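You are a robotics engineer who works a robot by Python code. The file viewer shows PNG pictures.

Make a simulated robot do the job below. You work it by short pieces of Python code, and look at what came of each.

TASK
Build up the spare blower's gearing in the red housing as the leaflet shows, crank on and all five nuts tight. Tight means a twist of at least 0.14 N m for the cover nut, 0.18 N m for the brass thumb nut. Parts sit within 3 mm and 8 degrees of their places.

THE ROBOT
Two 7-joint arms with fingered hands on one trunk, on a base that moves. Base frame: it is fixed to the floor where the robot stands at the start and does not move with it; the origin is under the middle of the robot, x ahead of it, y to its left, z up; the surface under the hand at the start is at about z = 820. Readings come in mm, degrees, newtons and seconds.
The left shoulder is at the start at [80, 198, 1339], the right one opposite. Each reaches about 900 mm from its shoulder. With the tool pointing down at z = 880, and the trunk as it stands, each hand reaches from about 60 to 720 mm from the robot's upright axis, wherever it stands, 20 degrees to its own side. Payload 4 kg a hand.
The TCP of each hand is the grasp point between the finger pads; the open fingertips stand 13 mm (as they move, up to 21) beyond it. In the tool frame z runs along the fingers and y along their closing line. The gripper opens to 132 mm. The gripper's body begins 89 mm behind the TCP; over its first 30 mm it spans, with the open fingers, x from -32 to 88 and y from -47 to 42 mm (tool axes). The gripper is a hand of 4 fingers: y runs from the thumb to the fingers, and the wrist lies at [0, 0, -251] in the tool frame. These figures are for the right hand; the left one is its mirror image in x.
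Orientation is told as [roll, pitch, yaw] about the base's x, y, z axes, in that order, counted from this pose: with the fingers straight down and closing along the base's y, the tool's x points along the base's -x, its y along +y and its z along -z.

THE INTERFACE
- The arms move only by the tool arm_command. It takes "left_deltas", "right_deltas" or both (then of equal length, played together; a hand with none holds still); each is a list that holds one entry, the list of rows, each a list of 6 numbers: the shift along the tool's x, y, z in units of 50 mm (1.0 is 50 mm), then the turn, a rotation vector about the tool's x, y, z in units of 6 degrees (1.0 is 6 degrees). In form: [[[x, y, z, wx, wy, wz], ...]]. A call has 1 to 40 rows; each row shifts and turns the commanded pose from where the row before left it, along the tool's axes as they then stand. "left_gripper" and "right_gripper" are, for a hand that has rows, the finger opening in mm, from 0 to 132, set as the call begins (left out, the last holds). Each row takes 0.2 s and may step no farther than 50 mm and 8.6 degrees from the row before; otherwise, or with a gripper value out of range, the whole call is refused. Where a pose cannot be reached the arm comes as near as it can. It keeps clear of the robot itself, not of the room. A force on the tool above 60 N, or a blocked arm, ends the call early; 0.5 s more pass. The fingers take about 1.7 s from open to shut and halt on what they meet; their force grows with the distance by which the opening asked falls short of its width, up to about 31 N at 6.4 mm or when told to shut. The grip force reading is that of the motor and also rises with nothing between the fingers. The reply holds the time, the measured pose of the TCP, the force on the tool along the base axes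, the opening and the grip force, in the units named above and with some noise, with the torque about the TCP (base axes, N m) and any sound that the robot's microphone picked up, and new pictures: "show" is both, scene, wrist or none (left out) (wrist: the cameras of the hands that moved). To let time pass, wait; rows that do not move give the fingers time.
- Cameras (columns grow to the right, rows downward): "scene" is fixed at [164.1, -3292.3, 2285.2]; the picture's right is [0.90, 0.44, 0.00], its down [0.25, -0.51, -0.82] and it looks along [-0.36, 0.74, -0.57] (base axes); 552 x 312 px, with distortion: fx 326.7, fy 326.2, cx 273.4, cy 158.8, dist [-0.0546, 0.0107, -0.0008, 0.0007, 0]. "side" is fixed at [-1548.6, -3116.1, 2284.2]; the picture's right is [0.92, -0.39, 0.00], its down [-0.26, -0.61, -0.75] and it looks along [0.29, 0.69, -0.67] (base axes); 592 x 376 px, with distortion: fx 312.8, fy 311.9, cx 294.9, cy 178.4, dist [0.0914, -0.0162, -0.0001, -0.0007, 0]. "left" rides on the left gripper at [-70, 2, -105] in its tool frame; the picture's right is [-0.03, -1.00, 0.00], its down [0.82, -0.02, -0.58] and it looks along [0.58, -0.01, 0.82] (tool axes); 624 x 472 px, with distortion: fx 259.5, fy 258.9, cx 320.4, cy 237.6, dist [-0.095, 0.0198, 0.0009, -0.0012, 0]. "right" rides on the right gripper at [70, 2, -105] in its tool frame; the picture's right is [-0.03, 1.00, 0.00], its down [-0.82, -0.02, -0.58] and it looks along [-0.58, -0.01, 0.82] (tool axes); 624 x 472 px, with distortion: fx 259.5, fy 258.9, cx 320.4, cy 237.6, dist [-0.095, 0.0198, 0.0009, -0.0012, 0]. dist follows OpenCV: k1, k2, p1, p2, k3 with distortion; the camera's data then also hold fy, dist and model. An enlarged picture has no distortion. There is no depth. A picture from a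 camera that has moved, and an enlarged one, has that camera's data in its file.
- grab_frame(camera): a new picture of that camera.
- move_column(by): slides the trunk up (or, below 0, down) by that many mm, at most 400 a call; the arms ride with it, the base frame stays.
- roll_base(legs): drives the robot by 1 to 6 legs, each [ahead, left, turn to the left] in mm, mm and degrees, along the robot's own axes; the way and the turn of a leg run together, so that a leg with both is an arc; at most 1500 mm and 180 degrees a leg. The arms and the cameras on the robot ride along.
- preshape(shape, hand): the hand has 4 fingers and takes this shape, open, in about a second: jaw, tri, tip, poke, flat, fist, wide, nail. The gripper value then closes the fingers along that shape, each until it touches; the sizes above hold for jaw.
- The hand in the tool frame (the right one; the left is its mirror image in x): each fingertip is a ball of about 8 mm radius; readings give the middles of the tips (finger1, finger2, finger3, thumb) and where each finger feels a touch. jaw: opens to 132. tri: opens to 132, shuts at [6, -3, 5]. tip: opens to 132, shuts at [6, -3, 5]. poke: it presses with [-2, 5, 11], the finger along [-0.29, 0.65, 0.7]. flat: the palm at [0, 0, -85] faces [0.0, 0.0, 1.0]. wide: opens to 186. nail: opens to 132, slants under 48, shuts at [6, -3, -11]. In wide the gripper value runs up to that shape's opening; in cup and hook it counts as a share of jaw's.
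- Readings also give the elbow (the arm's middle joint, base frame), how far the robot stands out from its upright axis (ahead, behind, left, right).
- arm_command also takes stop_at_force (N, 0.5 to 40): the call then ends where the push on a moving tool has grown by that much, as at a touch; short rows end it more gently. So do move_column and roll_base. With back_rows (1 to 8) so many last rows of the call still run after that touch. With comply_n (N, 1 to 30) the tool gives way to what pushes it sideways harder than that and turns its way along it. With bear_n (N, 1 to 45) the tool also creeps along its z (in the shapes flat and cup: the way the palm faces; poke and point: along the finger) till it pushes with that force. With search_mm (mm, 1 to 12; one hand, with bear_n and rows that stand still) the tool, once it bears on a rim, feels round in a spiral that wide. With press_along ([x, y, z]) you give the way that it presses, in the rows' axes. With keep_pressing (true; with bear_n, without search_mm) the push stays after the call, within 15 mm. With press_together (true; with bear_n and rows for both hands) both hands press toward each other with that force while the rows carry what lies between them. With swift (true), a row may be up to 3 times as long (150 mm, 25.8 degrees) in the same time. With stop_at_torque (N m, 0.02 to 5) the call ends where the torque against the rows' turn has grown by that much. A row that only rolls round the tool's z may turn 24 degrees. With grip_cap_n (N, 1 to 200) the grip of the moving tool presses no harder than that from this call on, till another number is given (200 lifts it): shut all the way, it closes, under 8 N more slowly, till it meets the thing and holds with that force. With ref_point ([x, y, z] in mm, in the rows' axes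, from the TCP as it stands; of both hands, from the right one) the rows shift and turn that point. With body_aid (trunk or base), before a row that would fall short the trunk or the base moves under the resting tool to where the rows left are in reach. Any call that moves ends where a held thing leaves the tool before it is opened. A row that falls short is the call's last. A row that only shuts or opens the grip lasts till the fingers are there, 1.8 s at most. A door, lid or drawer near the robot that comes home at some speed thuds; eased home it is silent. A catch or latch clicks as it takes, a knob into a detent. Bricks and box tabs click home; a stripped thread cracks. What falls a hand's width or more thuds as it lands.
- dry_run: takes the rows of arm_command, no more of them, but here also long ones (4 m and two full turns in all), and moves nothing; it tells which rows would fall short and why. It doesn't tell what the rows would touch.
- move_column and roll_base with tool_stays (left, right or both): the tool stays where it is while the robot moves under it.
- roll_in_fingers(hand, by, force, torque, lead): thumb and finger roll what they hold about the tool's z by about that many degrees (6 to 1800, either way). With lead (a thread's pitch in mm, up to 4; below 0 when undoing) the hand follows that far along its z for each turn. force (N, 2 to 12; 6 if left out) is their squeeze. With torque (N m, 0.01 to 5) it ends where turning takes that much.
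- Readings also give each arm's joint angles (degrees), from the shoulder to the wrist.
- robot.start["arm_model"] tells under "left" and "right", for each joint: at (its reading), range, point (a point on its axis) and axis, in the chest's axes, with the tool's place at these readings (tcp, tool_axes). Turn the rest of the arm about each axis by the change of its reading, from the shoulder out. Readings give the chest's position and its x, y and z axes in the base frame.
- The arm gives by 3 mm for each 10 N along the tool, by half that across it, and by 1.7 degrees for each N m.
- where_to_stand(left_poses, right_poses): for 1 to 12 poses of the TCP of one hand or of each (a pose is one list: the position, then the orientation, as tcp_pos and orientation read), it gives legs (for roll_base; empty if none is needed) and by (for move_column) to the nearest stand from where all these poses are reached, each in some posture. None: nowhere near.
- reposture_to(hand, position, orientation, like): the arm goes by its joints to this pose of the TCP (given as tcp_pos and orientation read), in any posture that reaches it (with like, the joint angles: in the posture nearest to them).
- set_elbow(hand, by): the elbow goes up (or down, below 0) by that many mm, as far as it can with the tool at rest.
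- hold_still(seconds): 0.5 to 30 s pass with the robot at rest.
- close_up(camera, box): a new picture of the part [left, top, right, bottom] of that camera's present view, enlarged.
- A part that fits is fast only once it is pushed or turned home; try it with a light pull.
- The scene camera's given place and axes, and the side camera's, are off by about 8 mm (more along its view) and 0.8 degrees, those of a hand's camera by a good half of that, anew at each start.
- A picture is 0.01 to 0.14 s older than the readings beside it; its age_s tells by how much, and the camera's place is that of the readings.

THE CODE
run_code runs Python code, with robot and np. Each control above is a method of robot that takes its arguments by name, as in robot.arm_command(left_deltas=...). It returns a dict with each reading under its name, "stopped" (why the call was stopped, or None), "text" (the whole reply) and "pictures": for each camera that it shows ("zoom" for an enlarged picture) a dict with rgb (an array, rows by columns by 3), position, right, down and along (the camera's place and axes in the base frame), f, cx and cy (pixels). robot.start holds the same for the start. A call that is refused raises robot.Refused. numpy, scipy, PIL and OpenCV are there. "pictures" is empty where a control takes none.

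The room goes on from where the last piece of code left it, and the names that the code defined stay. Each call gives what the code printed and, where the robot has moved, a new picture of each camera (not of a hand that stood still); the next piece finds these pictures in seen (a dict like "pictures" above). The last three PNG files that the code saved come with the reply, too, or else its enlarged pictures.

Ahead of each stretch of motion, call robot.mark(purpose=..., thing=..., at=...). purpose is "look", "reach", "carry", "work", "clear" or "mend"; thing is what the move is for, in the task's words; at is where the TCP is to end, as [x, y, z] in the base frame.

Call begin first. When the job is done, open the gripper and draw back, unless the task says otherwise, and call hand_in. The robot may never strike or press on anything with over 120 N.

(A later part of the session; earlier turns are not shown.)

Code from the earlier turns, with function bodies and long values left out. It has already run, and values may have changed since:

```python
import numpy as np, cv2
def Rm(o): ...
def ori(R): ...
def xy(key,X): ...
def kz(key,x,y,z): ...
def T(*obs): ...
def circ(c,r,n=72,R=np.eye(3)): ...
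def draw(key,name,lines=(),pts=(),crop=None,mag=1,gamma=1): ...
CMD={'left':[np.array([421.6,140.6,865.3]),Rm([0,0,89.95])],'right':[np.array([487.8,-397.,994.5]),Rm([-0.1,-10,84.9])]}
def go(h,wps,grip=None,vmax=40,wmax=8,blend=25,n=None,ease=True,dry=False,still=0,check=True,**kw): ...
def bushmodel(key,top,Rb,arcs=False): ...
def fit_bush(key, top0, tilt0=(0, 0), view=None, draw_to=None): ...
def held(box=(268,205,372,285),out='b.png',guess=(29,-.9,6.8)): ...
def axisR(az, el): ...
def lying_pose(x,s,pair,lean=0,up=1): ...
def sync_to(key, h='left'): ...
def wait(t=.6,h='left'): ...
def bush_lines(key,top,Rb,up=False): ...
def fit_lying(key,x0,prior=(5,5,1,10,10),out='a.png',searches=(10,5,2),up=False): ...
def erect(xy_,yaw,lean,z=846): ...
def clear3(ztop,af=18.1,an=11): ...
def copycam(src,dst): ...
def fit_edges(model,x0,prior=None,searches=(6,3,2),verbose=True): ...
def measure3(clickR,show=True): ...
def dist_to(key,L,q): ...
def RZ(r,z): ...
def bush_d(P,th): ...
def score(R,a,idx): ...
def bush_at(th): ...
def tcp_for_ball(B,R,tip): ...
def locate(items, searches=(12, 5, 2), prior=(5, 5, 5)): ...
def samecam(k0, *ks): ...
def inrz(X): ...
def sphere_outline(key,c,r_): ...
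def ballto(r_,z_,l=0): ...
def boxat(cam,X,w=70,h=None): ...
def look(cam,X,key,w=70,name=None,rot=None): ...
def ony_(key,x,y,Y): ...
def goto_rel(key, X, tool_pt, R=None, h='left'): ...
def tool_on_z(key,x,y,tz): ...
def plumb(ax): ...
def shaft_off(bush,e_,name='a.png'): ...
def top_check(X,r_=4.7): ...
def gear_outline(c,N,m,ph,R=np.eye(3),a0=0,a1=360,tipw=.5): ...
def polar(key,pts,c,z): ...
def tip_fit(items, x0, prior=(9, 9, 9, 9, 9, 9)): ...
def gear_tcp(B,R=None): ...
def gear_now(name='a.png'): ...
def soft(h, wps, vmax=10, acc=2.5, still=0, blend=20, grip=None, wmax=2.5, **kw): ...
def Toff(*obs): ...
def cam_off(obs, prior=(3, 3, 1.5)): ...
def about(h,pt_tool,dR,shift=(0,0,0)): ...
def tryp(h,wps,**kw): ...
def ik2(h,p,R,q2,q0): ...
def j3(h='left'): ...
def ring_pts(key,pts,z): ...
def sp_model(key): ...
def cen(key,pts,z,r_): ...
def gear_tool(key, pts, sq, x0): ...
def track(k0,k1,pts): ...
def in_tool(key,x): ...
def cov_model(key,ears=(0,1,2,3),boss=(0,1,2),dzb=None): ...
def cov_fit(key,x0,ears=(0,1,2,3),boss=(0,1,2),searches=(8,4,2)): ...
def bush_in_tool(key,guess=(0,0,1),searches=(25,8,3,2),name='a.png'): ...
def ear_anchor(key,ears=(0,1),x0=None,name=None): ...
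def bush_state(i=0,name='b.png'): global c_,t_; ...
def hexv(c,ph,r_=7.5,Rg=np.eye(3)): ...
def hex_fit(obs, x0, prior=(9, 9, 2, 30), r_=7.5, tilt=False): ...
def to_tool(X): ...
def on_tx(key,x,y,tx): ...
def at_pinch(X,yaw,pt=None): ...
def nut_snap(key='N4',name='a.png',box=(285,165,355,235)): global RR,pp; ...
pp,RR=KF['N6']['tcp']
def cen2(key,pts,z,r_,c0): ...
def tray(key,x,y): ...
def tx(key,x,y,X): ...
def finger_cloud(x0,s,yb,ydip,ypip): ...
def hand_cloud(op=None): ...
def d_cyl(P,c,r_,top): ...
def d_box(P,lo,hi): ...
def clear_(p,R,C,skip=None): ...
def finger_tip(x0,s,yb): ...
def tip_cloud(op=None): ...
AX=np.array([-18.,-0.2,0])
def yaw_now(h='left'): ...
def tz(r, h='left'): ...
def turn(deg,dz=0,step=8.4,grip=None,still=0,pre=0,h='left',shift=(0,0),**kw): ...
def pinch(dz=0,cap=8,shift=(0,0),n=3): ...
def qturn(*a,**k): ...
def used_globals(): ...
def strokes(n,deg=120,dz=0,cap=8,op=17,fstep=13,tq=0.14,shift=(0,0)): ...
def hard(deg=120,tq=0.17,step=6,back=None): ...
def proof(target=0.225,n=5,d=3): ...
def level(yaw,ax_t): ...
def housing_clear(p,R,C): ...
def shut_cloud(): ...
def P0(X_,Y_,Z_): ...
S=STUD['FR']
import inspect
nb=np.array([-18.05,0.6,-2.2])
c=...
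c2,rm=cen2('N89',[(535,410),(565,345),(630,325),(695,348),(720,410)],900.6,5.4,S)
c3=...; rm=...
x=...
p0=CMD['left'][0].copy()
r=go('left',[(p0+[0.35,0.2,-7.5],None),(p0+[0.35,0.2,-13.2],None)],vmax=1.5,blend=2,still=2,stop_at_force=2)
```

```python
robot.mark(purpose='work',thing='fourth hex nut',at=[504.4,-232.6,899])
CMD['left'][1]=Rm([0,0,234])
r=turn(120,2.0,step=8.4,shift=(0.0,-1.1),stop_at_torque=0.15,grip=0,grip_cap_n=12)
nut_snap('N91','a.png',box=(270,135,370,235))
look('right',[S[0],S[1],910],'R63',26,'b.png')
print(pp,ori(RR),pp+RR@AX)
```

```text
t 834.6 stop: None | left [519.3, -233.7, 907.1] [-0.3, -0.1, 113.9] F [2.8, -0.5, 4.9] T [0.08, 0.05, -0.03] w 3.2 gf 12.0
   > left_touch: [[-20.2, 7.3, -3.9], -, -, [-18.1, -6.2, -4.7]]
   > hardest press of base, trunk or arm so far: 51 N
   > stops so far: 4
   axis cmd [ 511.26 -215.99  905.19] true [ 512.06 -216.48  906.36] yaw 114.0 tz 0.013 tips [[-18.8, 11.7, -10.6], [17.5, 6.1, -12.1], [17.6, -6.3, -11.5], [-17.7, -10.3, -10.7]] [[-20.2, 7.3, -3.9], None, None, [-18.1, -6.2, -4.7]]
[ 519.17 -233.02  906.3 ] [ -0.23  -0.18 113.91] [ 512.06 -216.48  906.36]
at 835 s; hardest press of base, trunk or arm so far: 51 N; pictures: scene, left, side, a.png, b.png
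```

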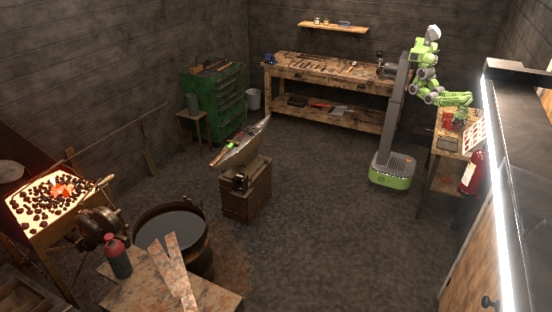

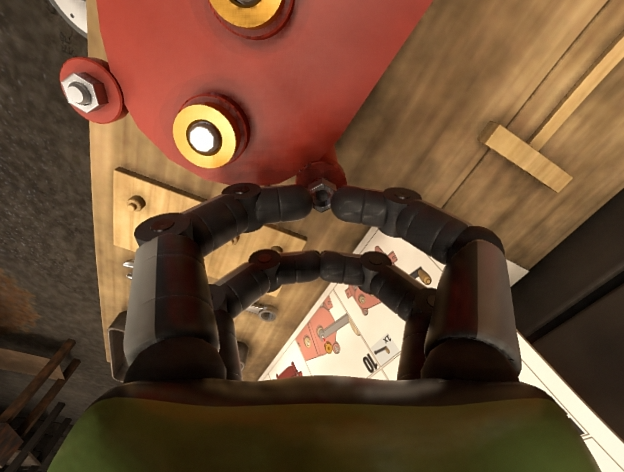

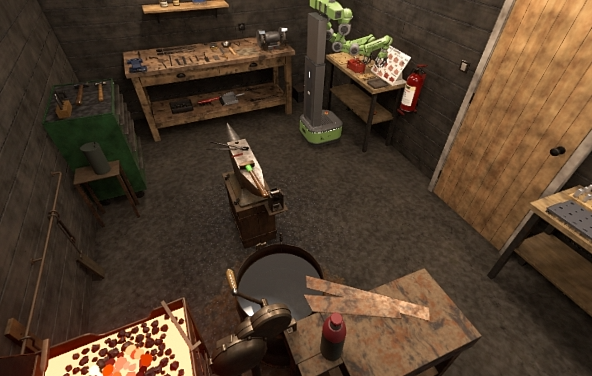

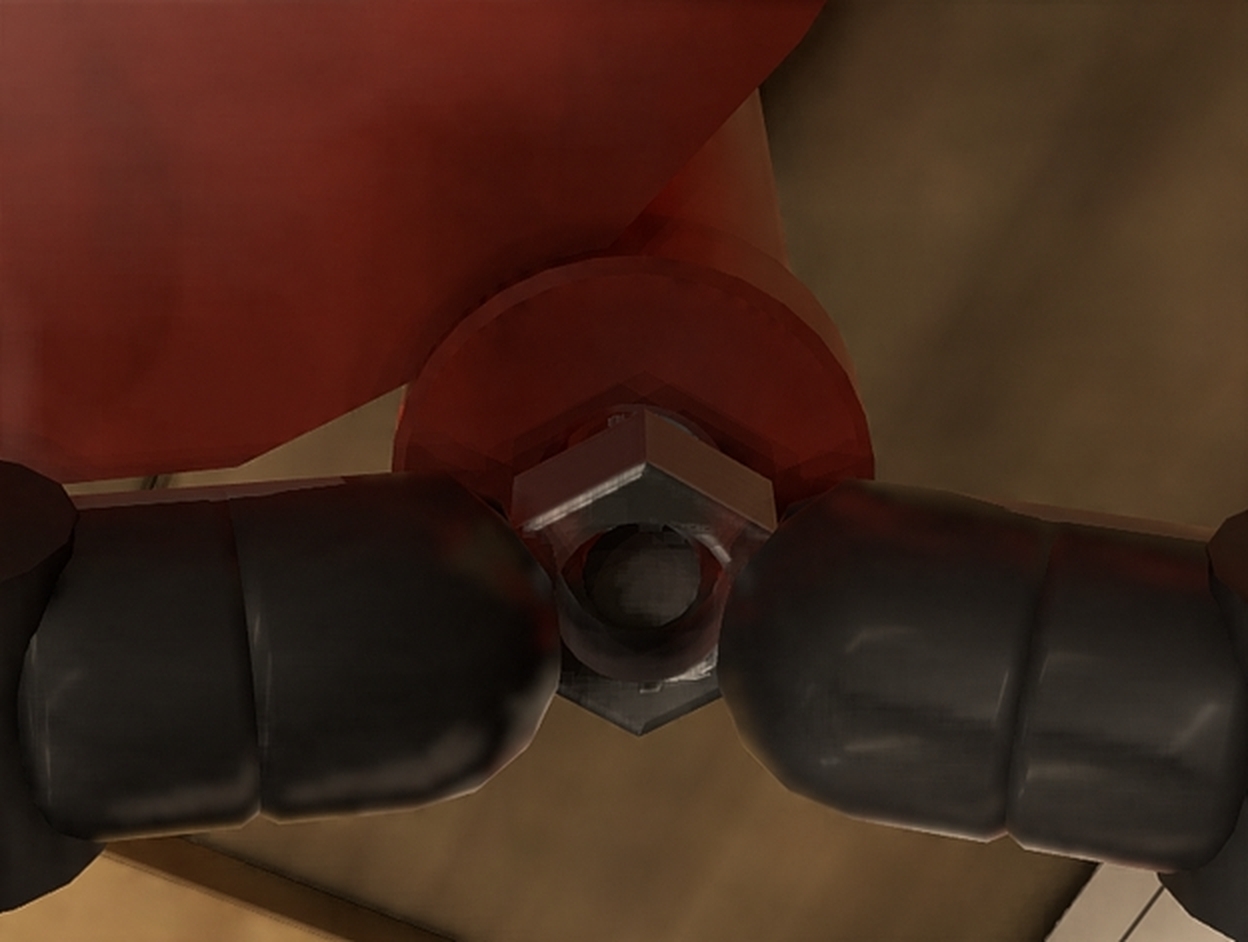

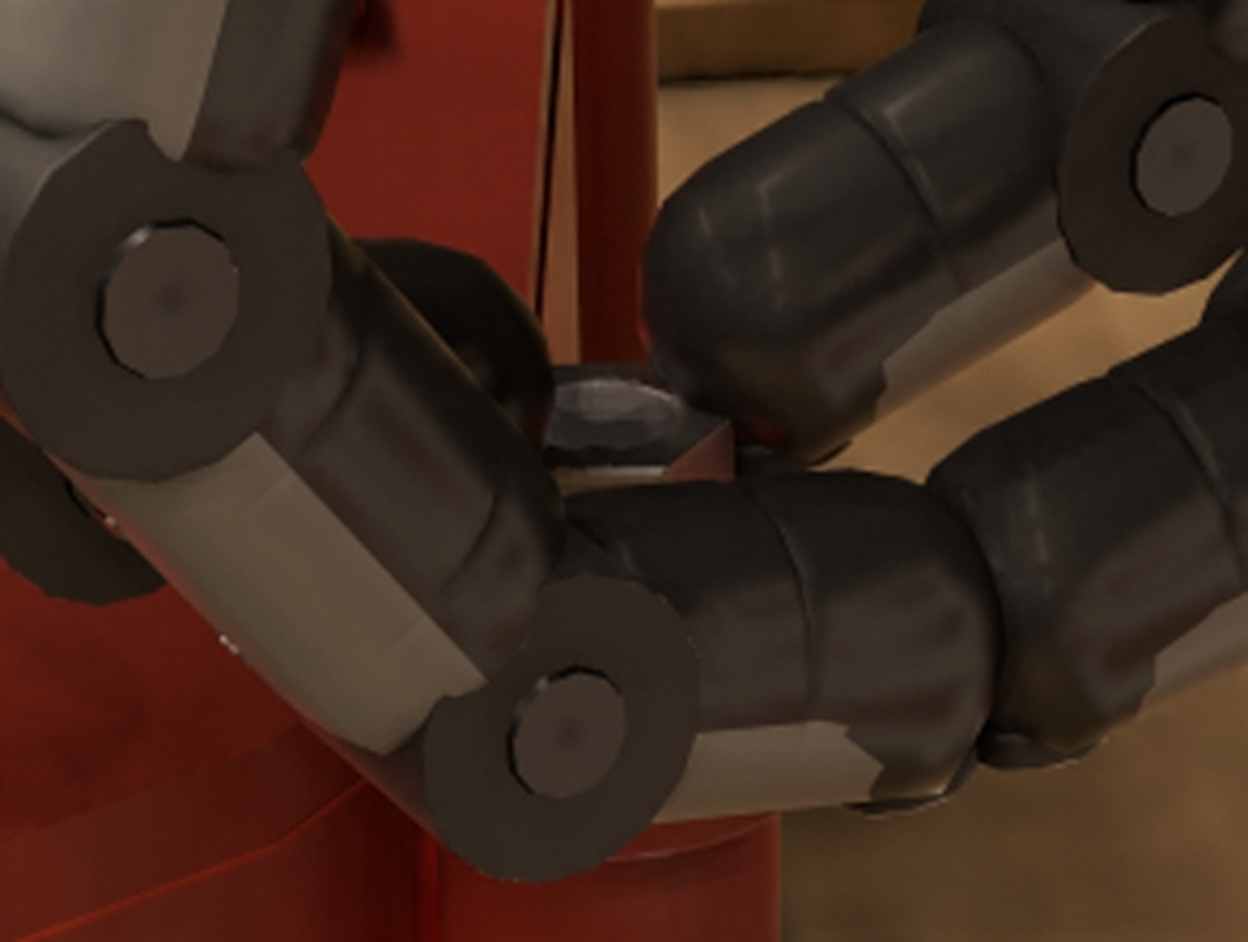

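```python
r=qturn(-120,5.3,step=14,grip=17,pre=1,swift=True,shift=(0.2,-0.3))
nut_snap('N92','a.png',box=(270,135,370,235));print(pp,ori(RR),pp+RR@AX)
look('right',[S[0],S[1],910],'R64',26,'b.png')
```

```text
t 838.4 yaw -126.0 tz 0.009 Tz 0.01 F [0.3, 0.3, 0.1] z 898.9 w 15.7 gf 0.0 None None []
[ 522.53 -201.6   899.21] [   0.11    0.01 -125.8 ] [ 511.84 -216.08  899.21]
at 838 s; hardest press of base, trunk or arm so far: 51 N; pictures: scene, left, side, a.png, b.png
```

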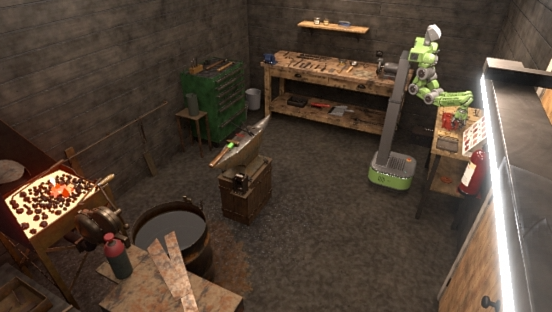

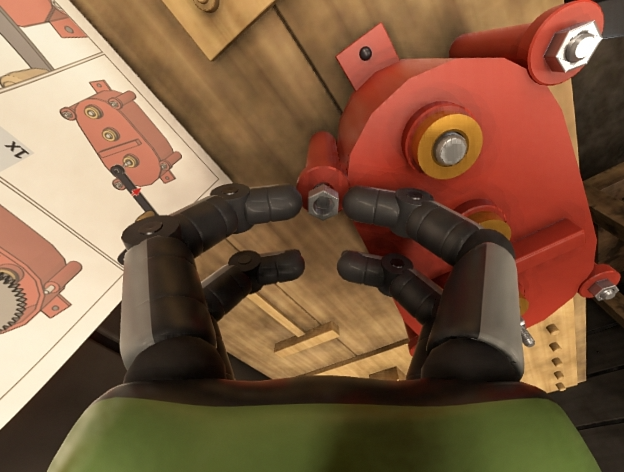

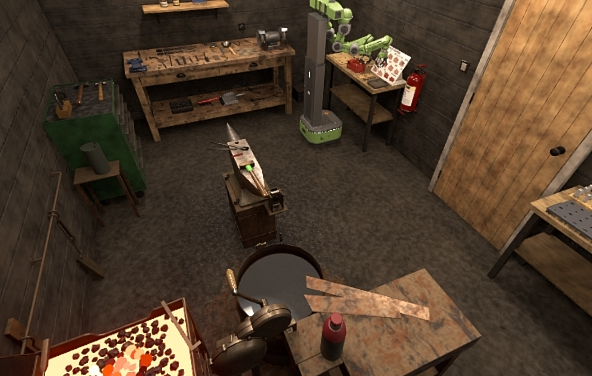

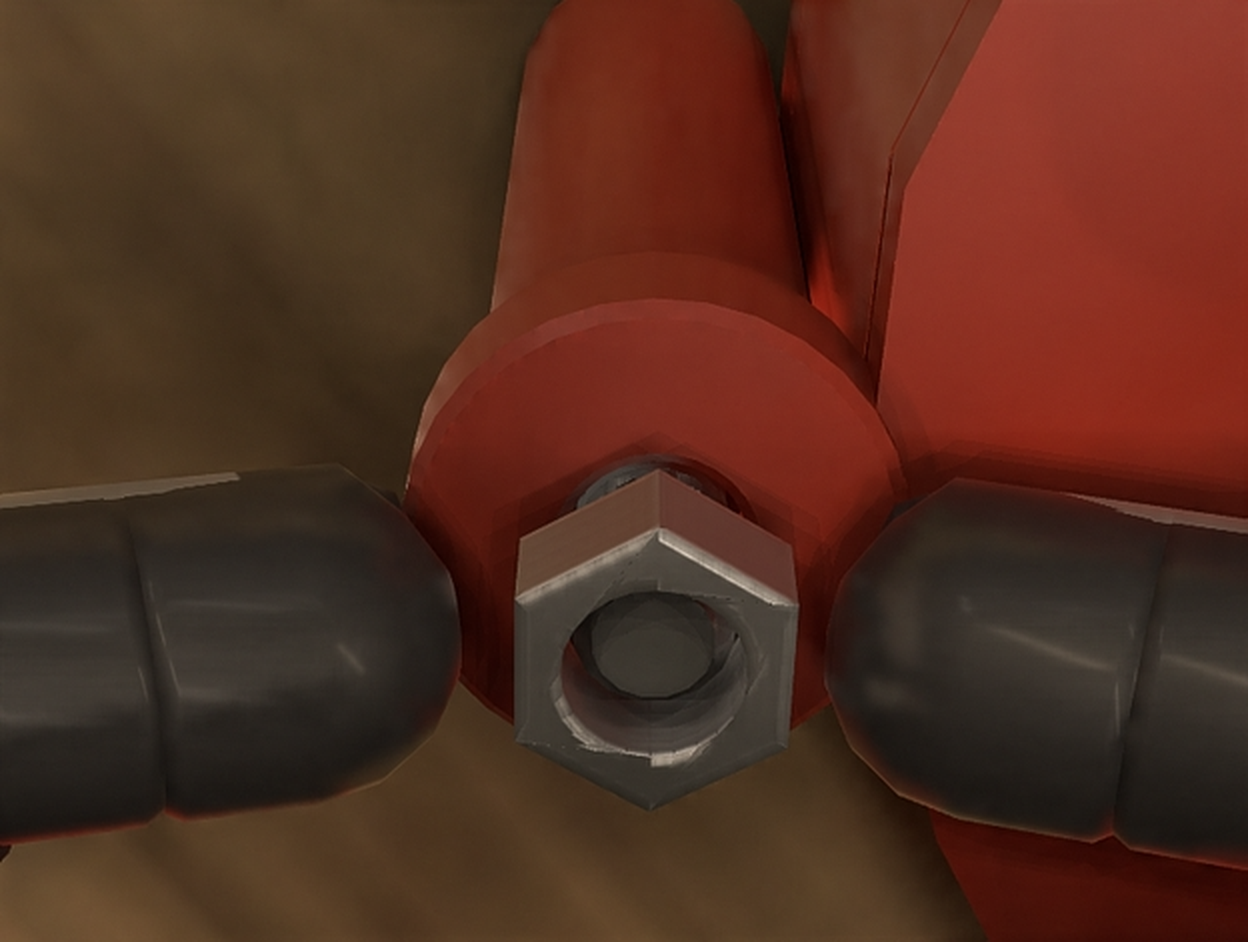

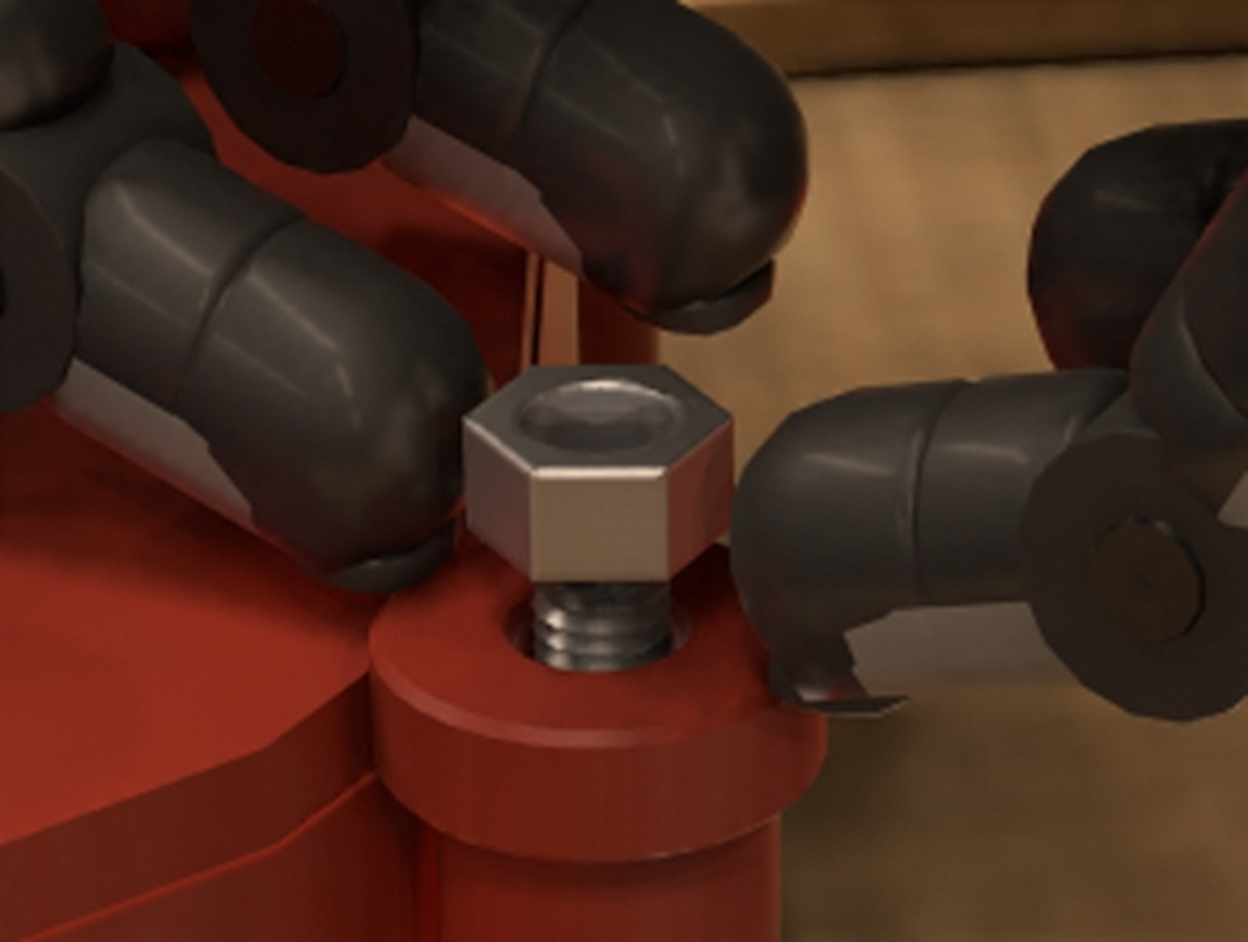

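```python
r=qturn(120,0.2,step=13,grip=0,grip_cap_n=9,pre=2,swift=True,stop_at_torque=0.14,shift=(-0.4,0.0))
ok=strokes(5,dz=0.2,cap=9)
print(ok)
nut_snap('N93','a.png',box=(270,135,370,235));print(pp,ori(RR),pp+RR@AX)
look('right',[S[0],S[1],910],'R65',26,'b.png')
```

```text
t 841.6 yaw 113.8 tz -0.011 Tz -0.02 F [0.4, 0.4, -1.2] z 898.9 w 2.7 gf 9.0 [[-18.4, 6.0, -11.4], None, None, [-17.8, -7.4, -11.4]] None []
t 844.7 yaw -126.2 tz -0.015 Tz -0.01 F [0.3, -0.1, 0.0] z 899.4 w 16.8 gf 0.0 None None []
t 847.9 yaw 113.9 tz 0.037 Tz -0.02 F [2.7, 1.7, 0.3] z 899.4 w 4.0 gf 8.5 [[-19.3, 7.2, -10.6], None, None, [-17.9, -6.0, -11.7]] None []
t 851.1 yaw -126.0 tz -0.005 Tz 0.01 F [0.6, -0.6, 0.4] z 900.2 w 16.7 gf 0.1 None None []
t 854.3 yaw 113.9 tz 0.022 Tz 0.03 F [-0.1, -0.9, 1.0] z 899.8 w 3.7 gf 9.1 [[-19.1, 6.1, -10.6], None, None, [-18.3, -6.9, -11.2]] None []
t 857.4 yaw -126.0 tz 0.025 Tz 0.03 F [0.6, 0.3, -0.7] z 898.4 w 17.3 gf 0.1 None None []
t 860.7 yaw 113.9 tz 0.049 Tz 0.02 F [1.0, 1.8, 0.6] z 899.8 w 3.7 gf 8.4 [[-18.9, 5.5, -10.7], None, None, [-18.4, -7.5, -11.3]] None []
t 863.9 yaw -126.2 tz -0.001 Tz 0.0 F [-0.1, -0.2, 0.3] z 900.0 w 17.2 gf 0.1 None None []
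t 867.2 yaw 113.7 tz -0.007 Tz -0.02 F [0.0, 1.8, -0.4] z 899.7 w 3.6 gf 8.8 [[-18.8, 7.4, -11.0], None, None, [-18.0, -7.2, -11.2]] None []
t 870.3 yaw -125.8 tz -0.042 Tz -0.03 F [0.7, -0.2, -0.1] z 899.5 w 17.3 gf 0.1 None None []
t 873.5 yaw 113.7 tz -0.002 Tz -0.02 F [0.2, 2.1, -0.7] z 897.9 w 3.2 gf 8.9 [[-19.0, 5.7, -11.5], None, None, [-18.1, -7.1, -11.3]] None []
True
[ 518.81 -232.53  898.76] [  0.17  -0.03 113.82] [ 511.72 -215.98  898.77]
at 874 s; hardest press of base, trunk or arm so far: 51 N; pictures: scene, left, side, a.png, b.png
```

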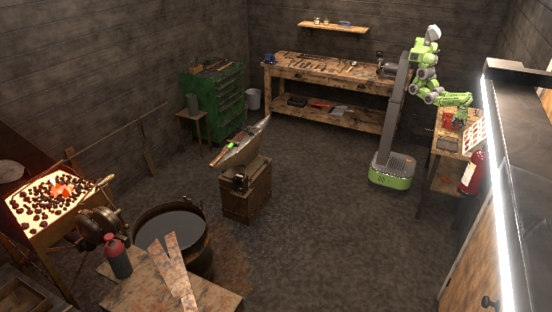

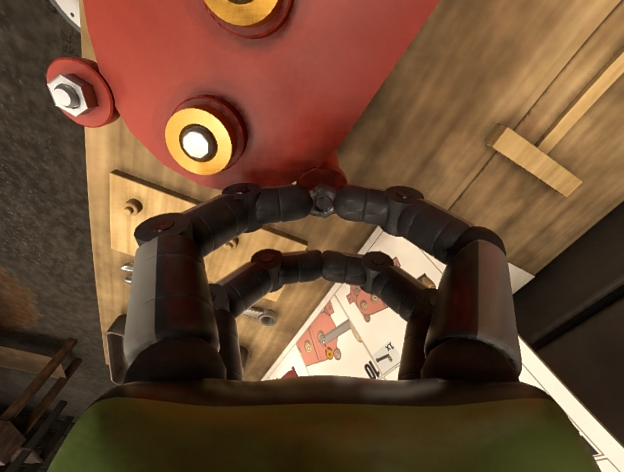

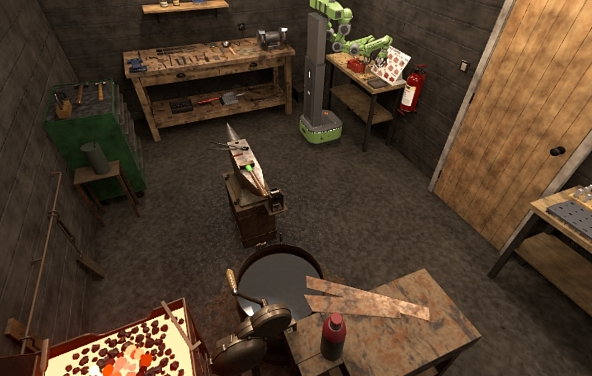

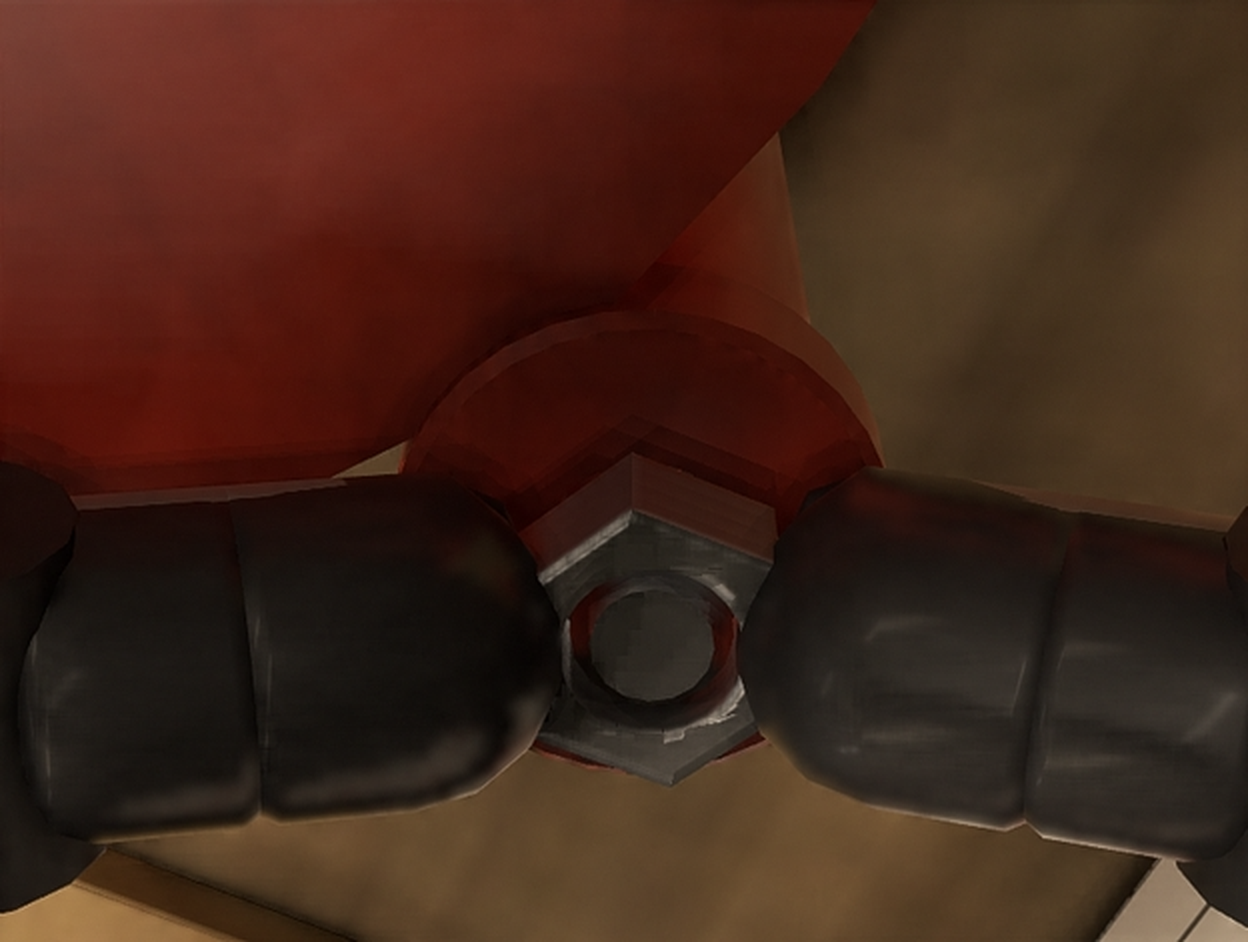

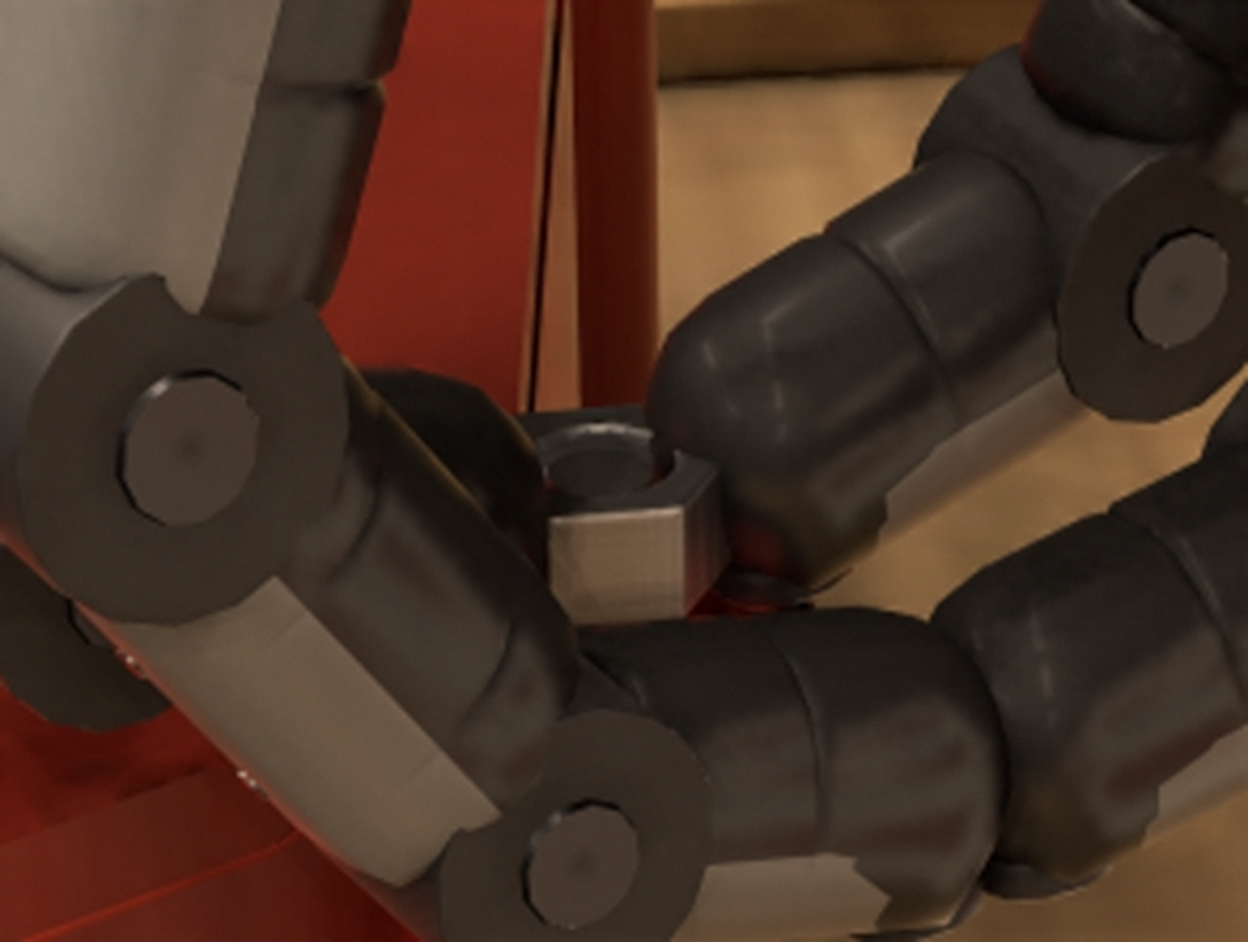

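```python
ok=strokes(7,dz=0.13,cap=12)
print(ok)
nut_snap('N94','a.png',box=(270,135,370,235));print(pp,ori(RR),pp+RR@AX)
look('right',[S[0],S[1],910],'R66',26,'b.png')
```

```text
t 876.6 yaw -126.2 tz 0.005 Tz -0.01 F [-0.5, 0.7, -0.8] z 899.1 w 17.0 gf 0.0 None None []
t 879.8 yaw 113.6 tz 0.013 Tz -0.03 F [3.1, -1.2, -0.2] z 899.7 w 3.6 gf 12.3 [[-19.2, 6.8, -10.8], None, None, [-16.8, -6.2, -11.2]] None []
t 882.9 yaw -125.9 tz 0.004 Tz 0.0 F [-0.2, 0.1, -0.4] z 899.5 w 16.6 gf 0.1 None None []
t 886.2 yaw 113.8 tz 0.049 Tz 0.01 F [1.9, 1.0, 0.5] z 900.0 w 3.8 gf 12.3 [[-18.9, 7.0, -11.0], None, None, [-18.5, -7.0, -9.3]] None []
t 889.3 yaw -125.9 tz 0.025 Tz 0.03 F [-0.2, -0.7, 0.0] z 900.1 w 17.1 gf 0.1 None None []
t 892.6 yaw 113.7 tz -0.015 Tz -0.03 F [0.7, 0.5, 0.4] z 900.4 w 3.1 gf 12.0 [[-19.6, 7.0, -8.6], None, None, [-17.4, -6.2, -10.3]] None []
t 895.7 yaw -126.1 tz 0.016 Tz 0.02 F [0.5, 0.3, 0.3] z 899.2 w 17.4 gf 0.1 None None []
t 899.0 yaw 113.4 tz 0.043 Tz -0.03 F [3.3, 2.6, 0.1] z 899.0 w 3.9 gf 11.8 [[-19.6, 6.2, -8.4], None, None, [-17.9, -6.8, -10.9]] None []
t 902.2 yaw -126.0 tz -0.008 Tz -0.01 F [0.0, 0.2, -0.8] z 897.9 w 17.0 gf 0.0 None None []
t 905.4 yaw 113.3 tz -0.001 Tz -0.06 F [2.6, 2.3, 0.2] z 899.3 w 2.7 gf 12.1 [[-18.4, 6.2, -8.1], None, None, [-18.0, -6.0, -9.0]] None []
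t 908.4 yaw -125.9 tz -0.058 Tz -0.05 F [0.6, 0.1, -0.6] z 899.1 w 16.2 gf 0.0 None None []
t 911.6 yaw 113.4 tz 0.009 Tz -0.03 F [2.3, 0.1, 1.3] z 899.3 w 3.3 gf 11.7 [[-19.7, 7.4, -5.9], None, None, [-17.0, -7.3, -6.0]] None []
t 914.7 yaw -126.3 tz 0.018 Tz 0.0 F [-0.7, 0.7, 0.7] z 899.4 w 16.2 gf 0.2 None None []
t 917.9 yaw 113.5 tz 0.017 Tz -0.02 F [1.0, 2.8, 0.3] z 900.9 w 3.2 gf 12.5 [[-19.9, 6.5, -5.0], None, None, [-16.0, -6.7, -5.9]] None []
True
[ 518.69 -232.    899.9 ] [  0.09  -0.24 113.63] [ 511.66 -215.43  899.98]
at 918 s; hardest press of base, trunk or arm so far: 51 N; pictures: scene, side, a.png, b.png
```

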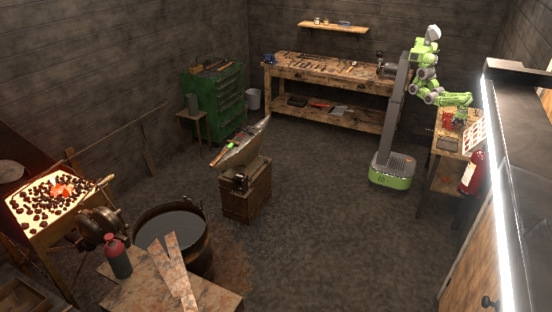

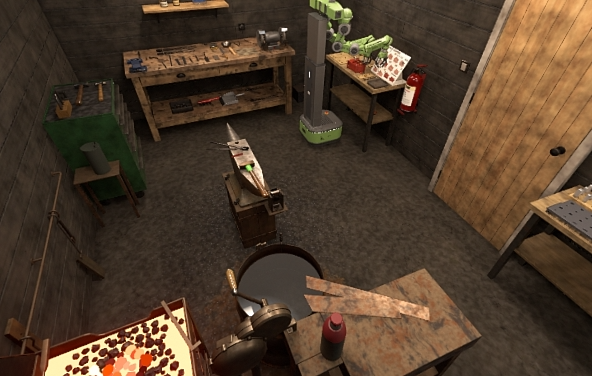

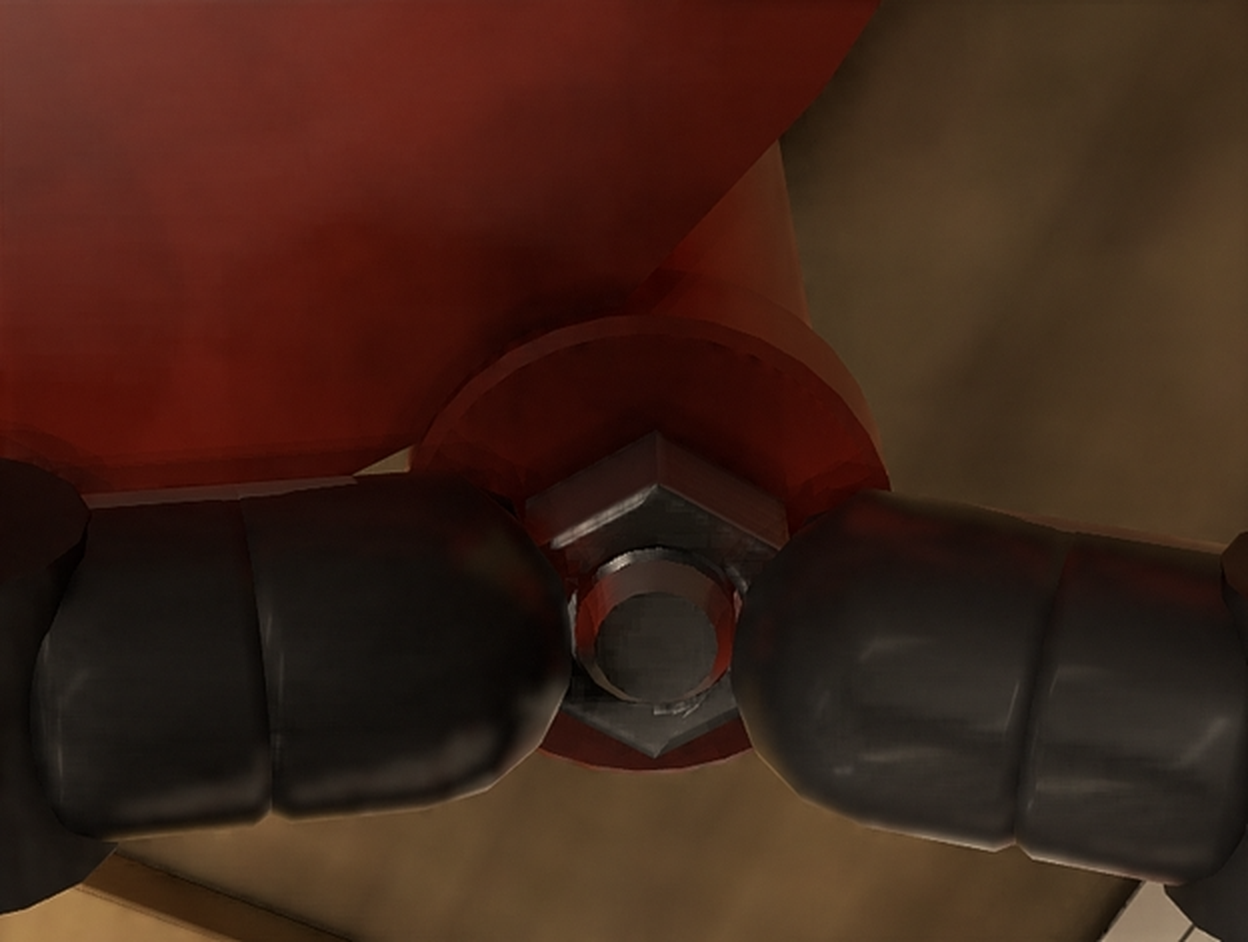

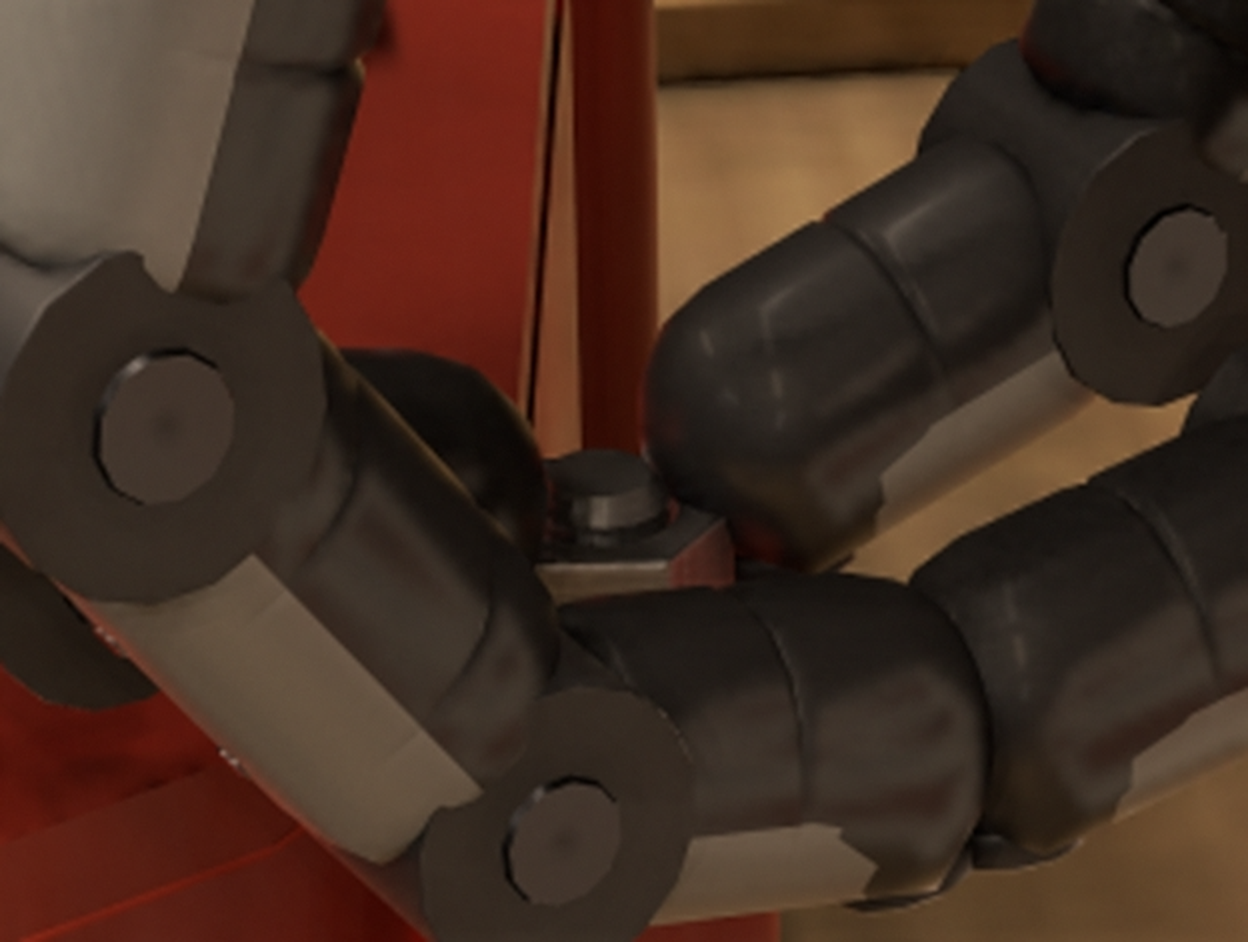

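```python
r=qturn(-120,1.1,step=18,grip=17,pre=1,swift=True,shift=(0.2,-0.2))
r=qturn(120,0,step=6,grip=0,grip_cap_n=200,pre=3,stop_at_torque=0.19)
nut_snap('N95','a.png',box=(270,135,370,235));print(pp,ori(RR),pp+RR@AX)
```

```text
t 921.1 yaw -126.2 tz 0.024 Tz 0.02 F [-0.5, -0.3, 0.1] z 897.4 w 16.1 gf 0.1 None None []
t 926.5 yaw 113.6 tz 0.024 Tz -0.01 F [0.8, 2.9, 3.1] z 898.8 w 2.1 gf 30.8 [[-19.8, 6.6, -3.5], None, None, [-18.1, -5.8, -5.4]] None []
[ 518.53 -232.33  898.73] [ -0.24   0.01 113.72] [ 511.47 -215.77  898.72]
at 927 s; hardest press of base, trunk or arm so far: 51 N; pictures: scene, side, a.png
```

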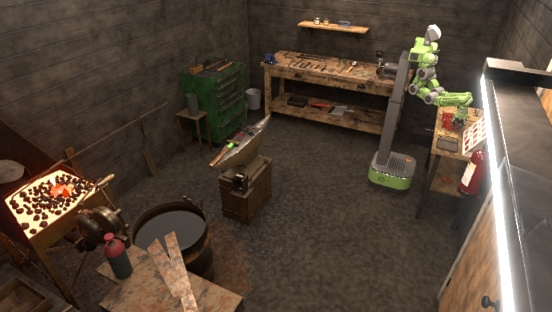

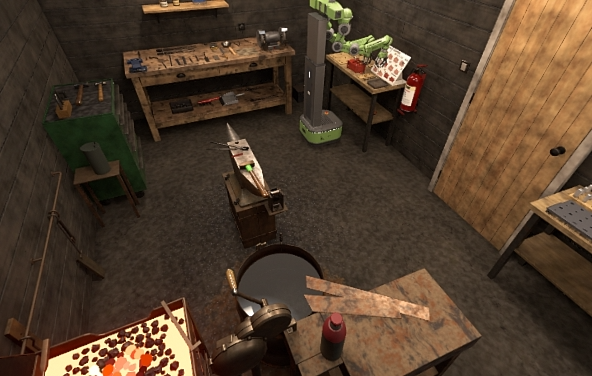

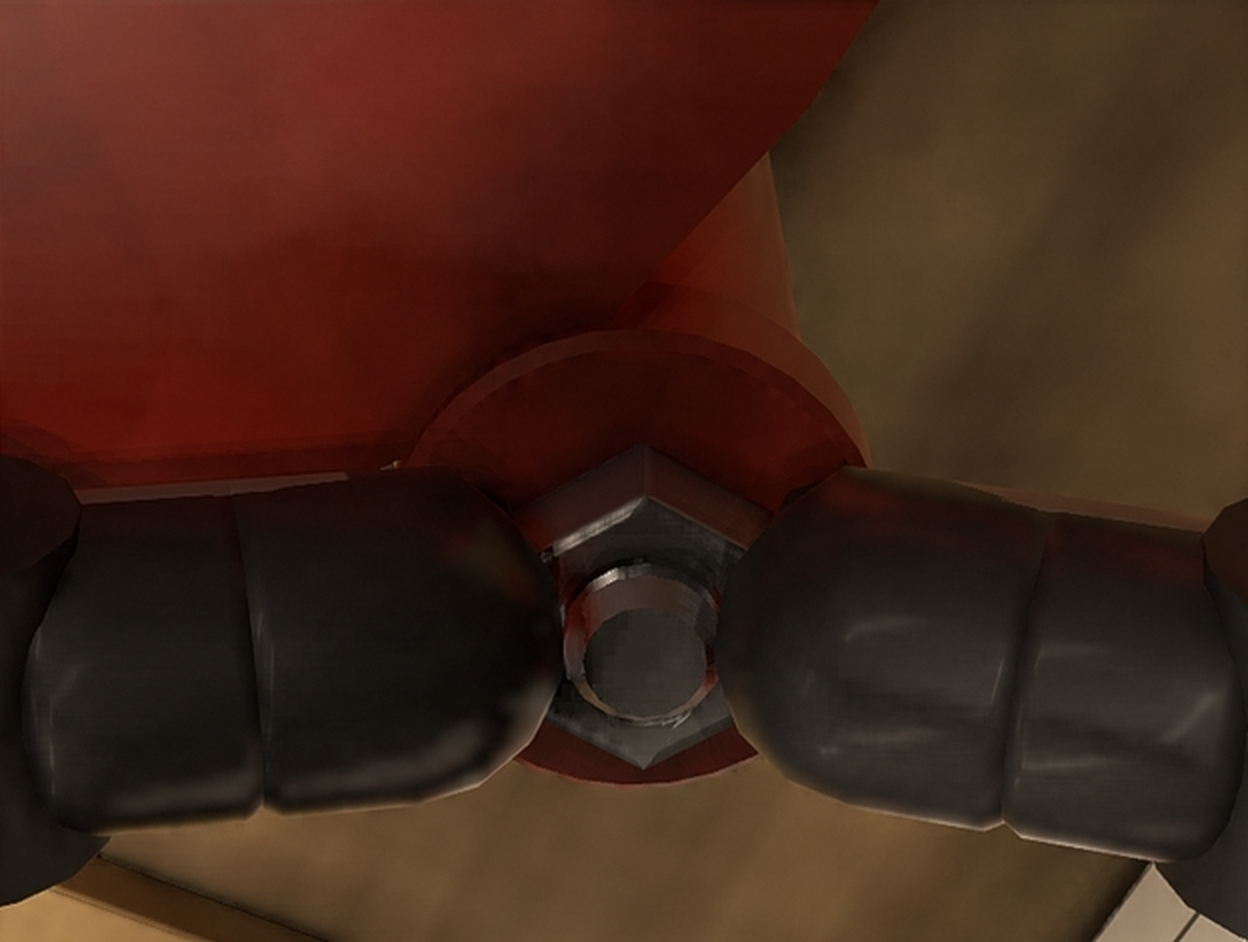

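```python
r=hard(120,0.20,step=4)
nut_snap('N96','a.png',box=(270,135,370,235));print(pp,ori(RR),pp+RR@AX)
```

```text
t 929.6 yaw -126.3 tz 0.023 Tz 0.01 F [-0.5, 0.5, 0.1] z 898.6 w 16.7 gf 0.1 None None []
t 935.7 yaw 158.0 tz 0.111 Tz 0.11 F [-1.0, 0.5, -0.4] z 900.5 w 0.5 gf 31.0 [[-21.7, 5.3, -3.1], None, None, [-14.8, -6.7, -3.0]] stopped in row 24 (left hand): the torque grew by the amount asked; the commanded pose is now the measured one []
[ 527.64 -222.9   899.54] [ -0.12  -0.4  158.25] [ 511.   -216.05  899.66]
at 936 s; hardest press of base, trunk or arm so far: 51 N; pictures: scene, left, side, a.png
```

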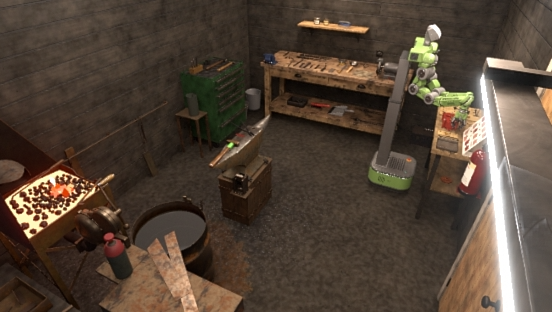

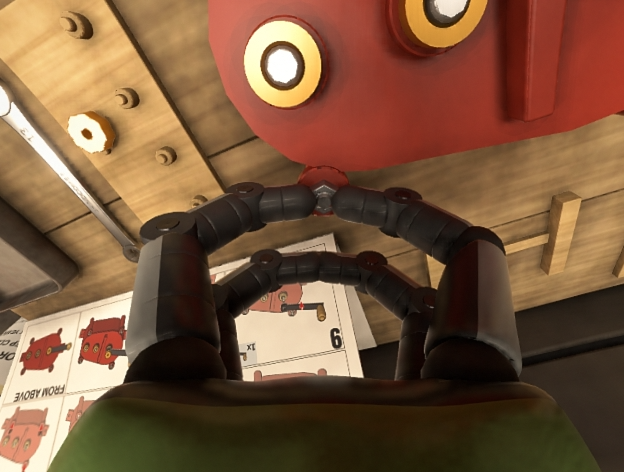

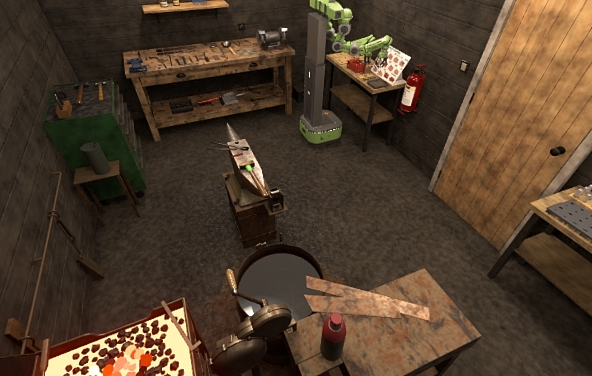

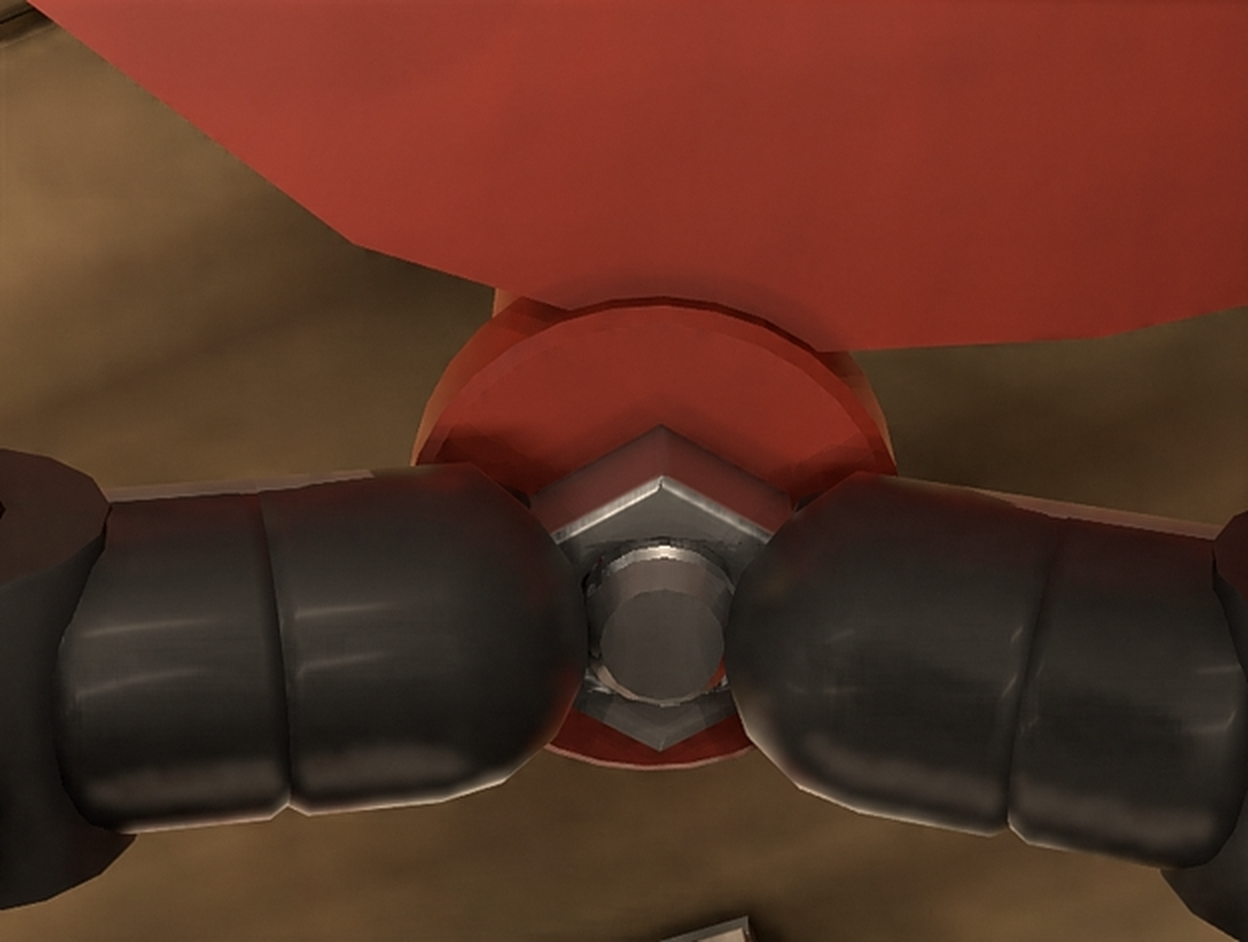

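```python
r=qturn(8,0.7,step=2.7)
ok=proof(0.22,5,4);print(ok)
nut_snap('N97','a.png',box=(270,135,370,235));print(pp,ori(RR),pp+RR@AX)
```

```text
t 936.6 yaw 150.4 tz 0.303 Tz 0.29 F [-2.0, 2.0, 2.7] z 900.2 w 0.5 gf 31.2 [[-21.7, 5.8, -3.0], None, None, [-16.0, -8.8, -2.4]] None []
t 937.3 yaw 146.3 tz 0.273 Tz 0.24 F [1.5, 1.2, 1.2] z 898.1 w 0.4 gf 31.1 [[-20.9, 6.0, -2.9], None, None, [-15.6, -7.6, -1.4]] None []
   again tz 0.273 [1.52, -0.33, 2.07]
True
[ 526.27 -225.89  899.58] [ -0.09  -0.34 146.13] [ 511.43 -215.69  899.69]
at 938 s; hardest press of base, trunk or arm so far: 51 N; pictures: scene, left, side, a.png
```

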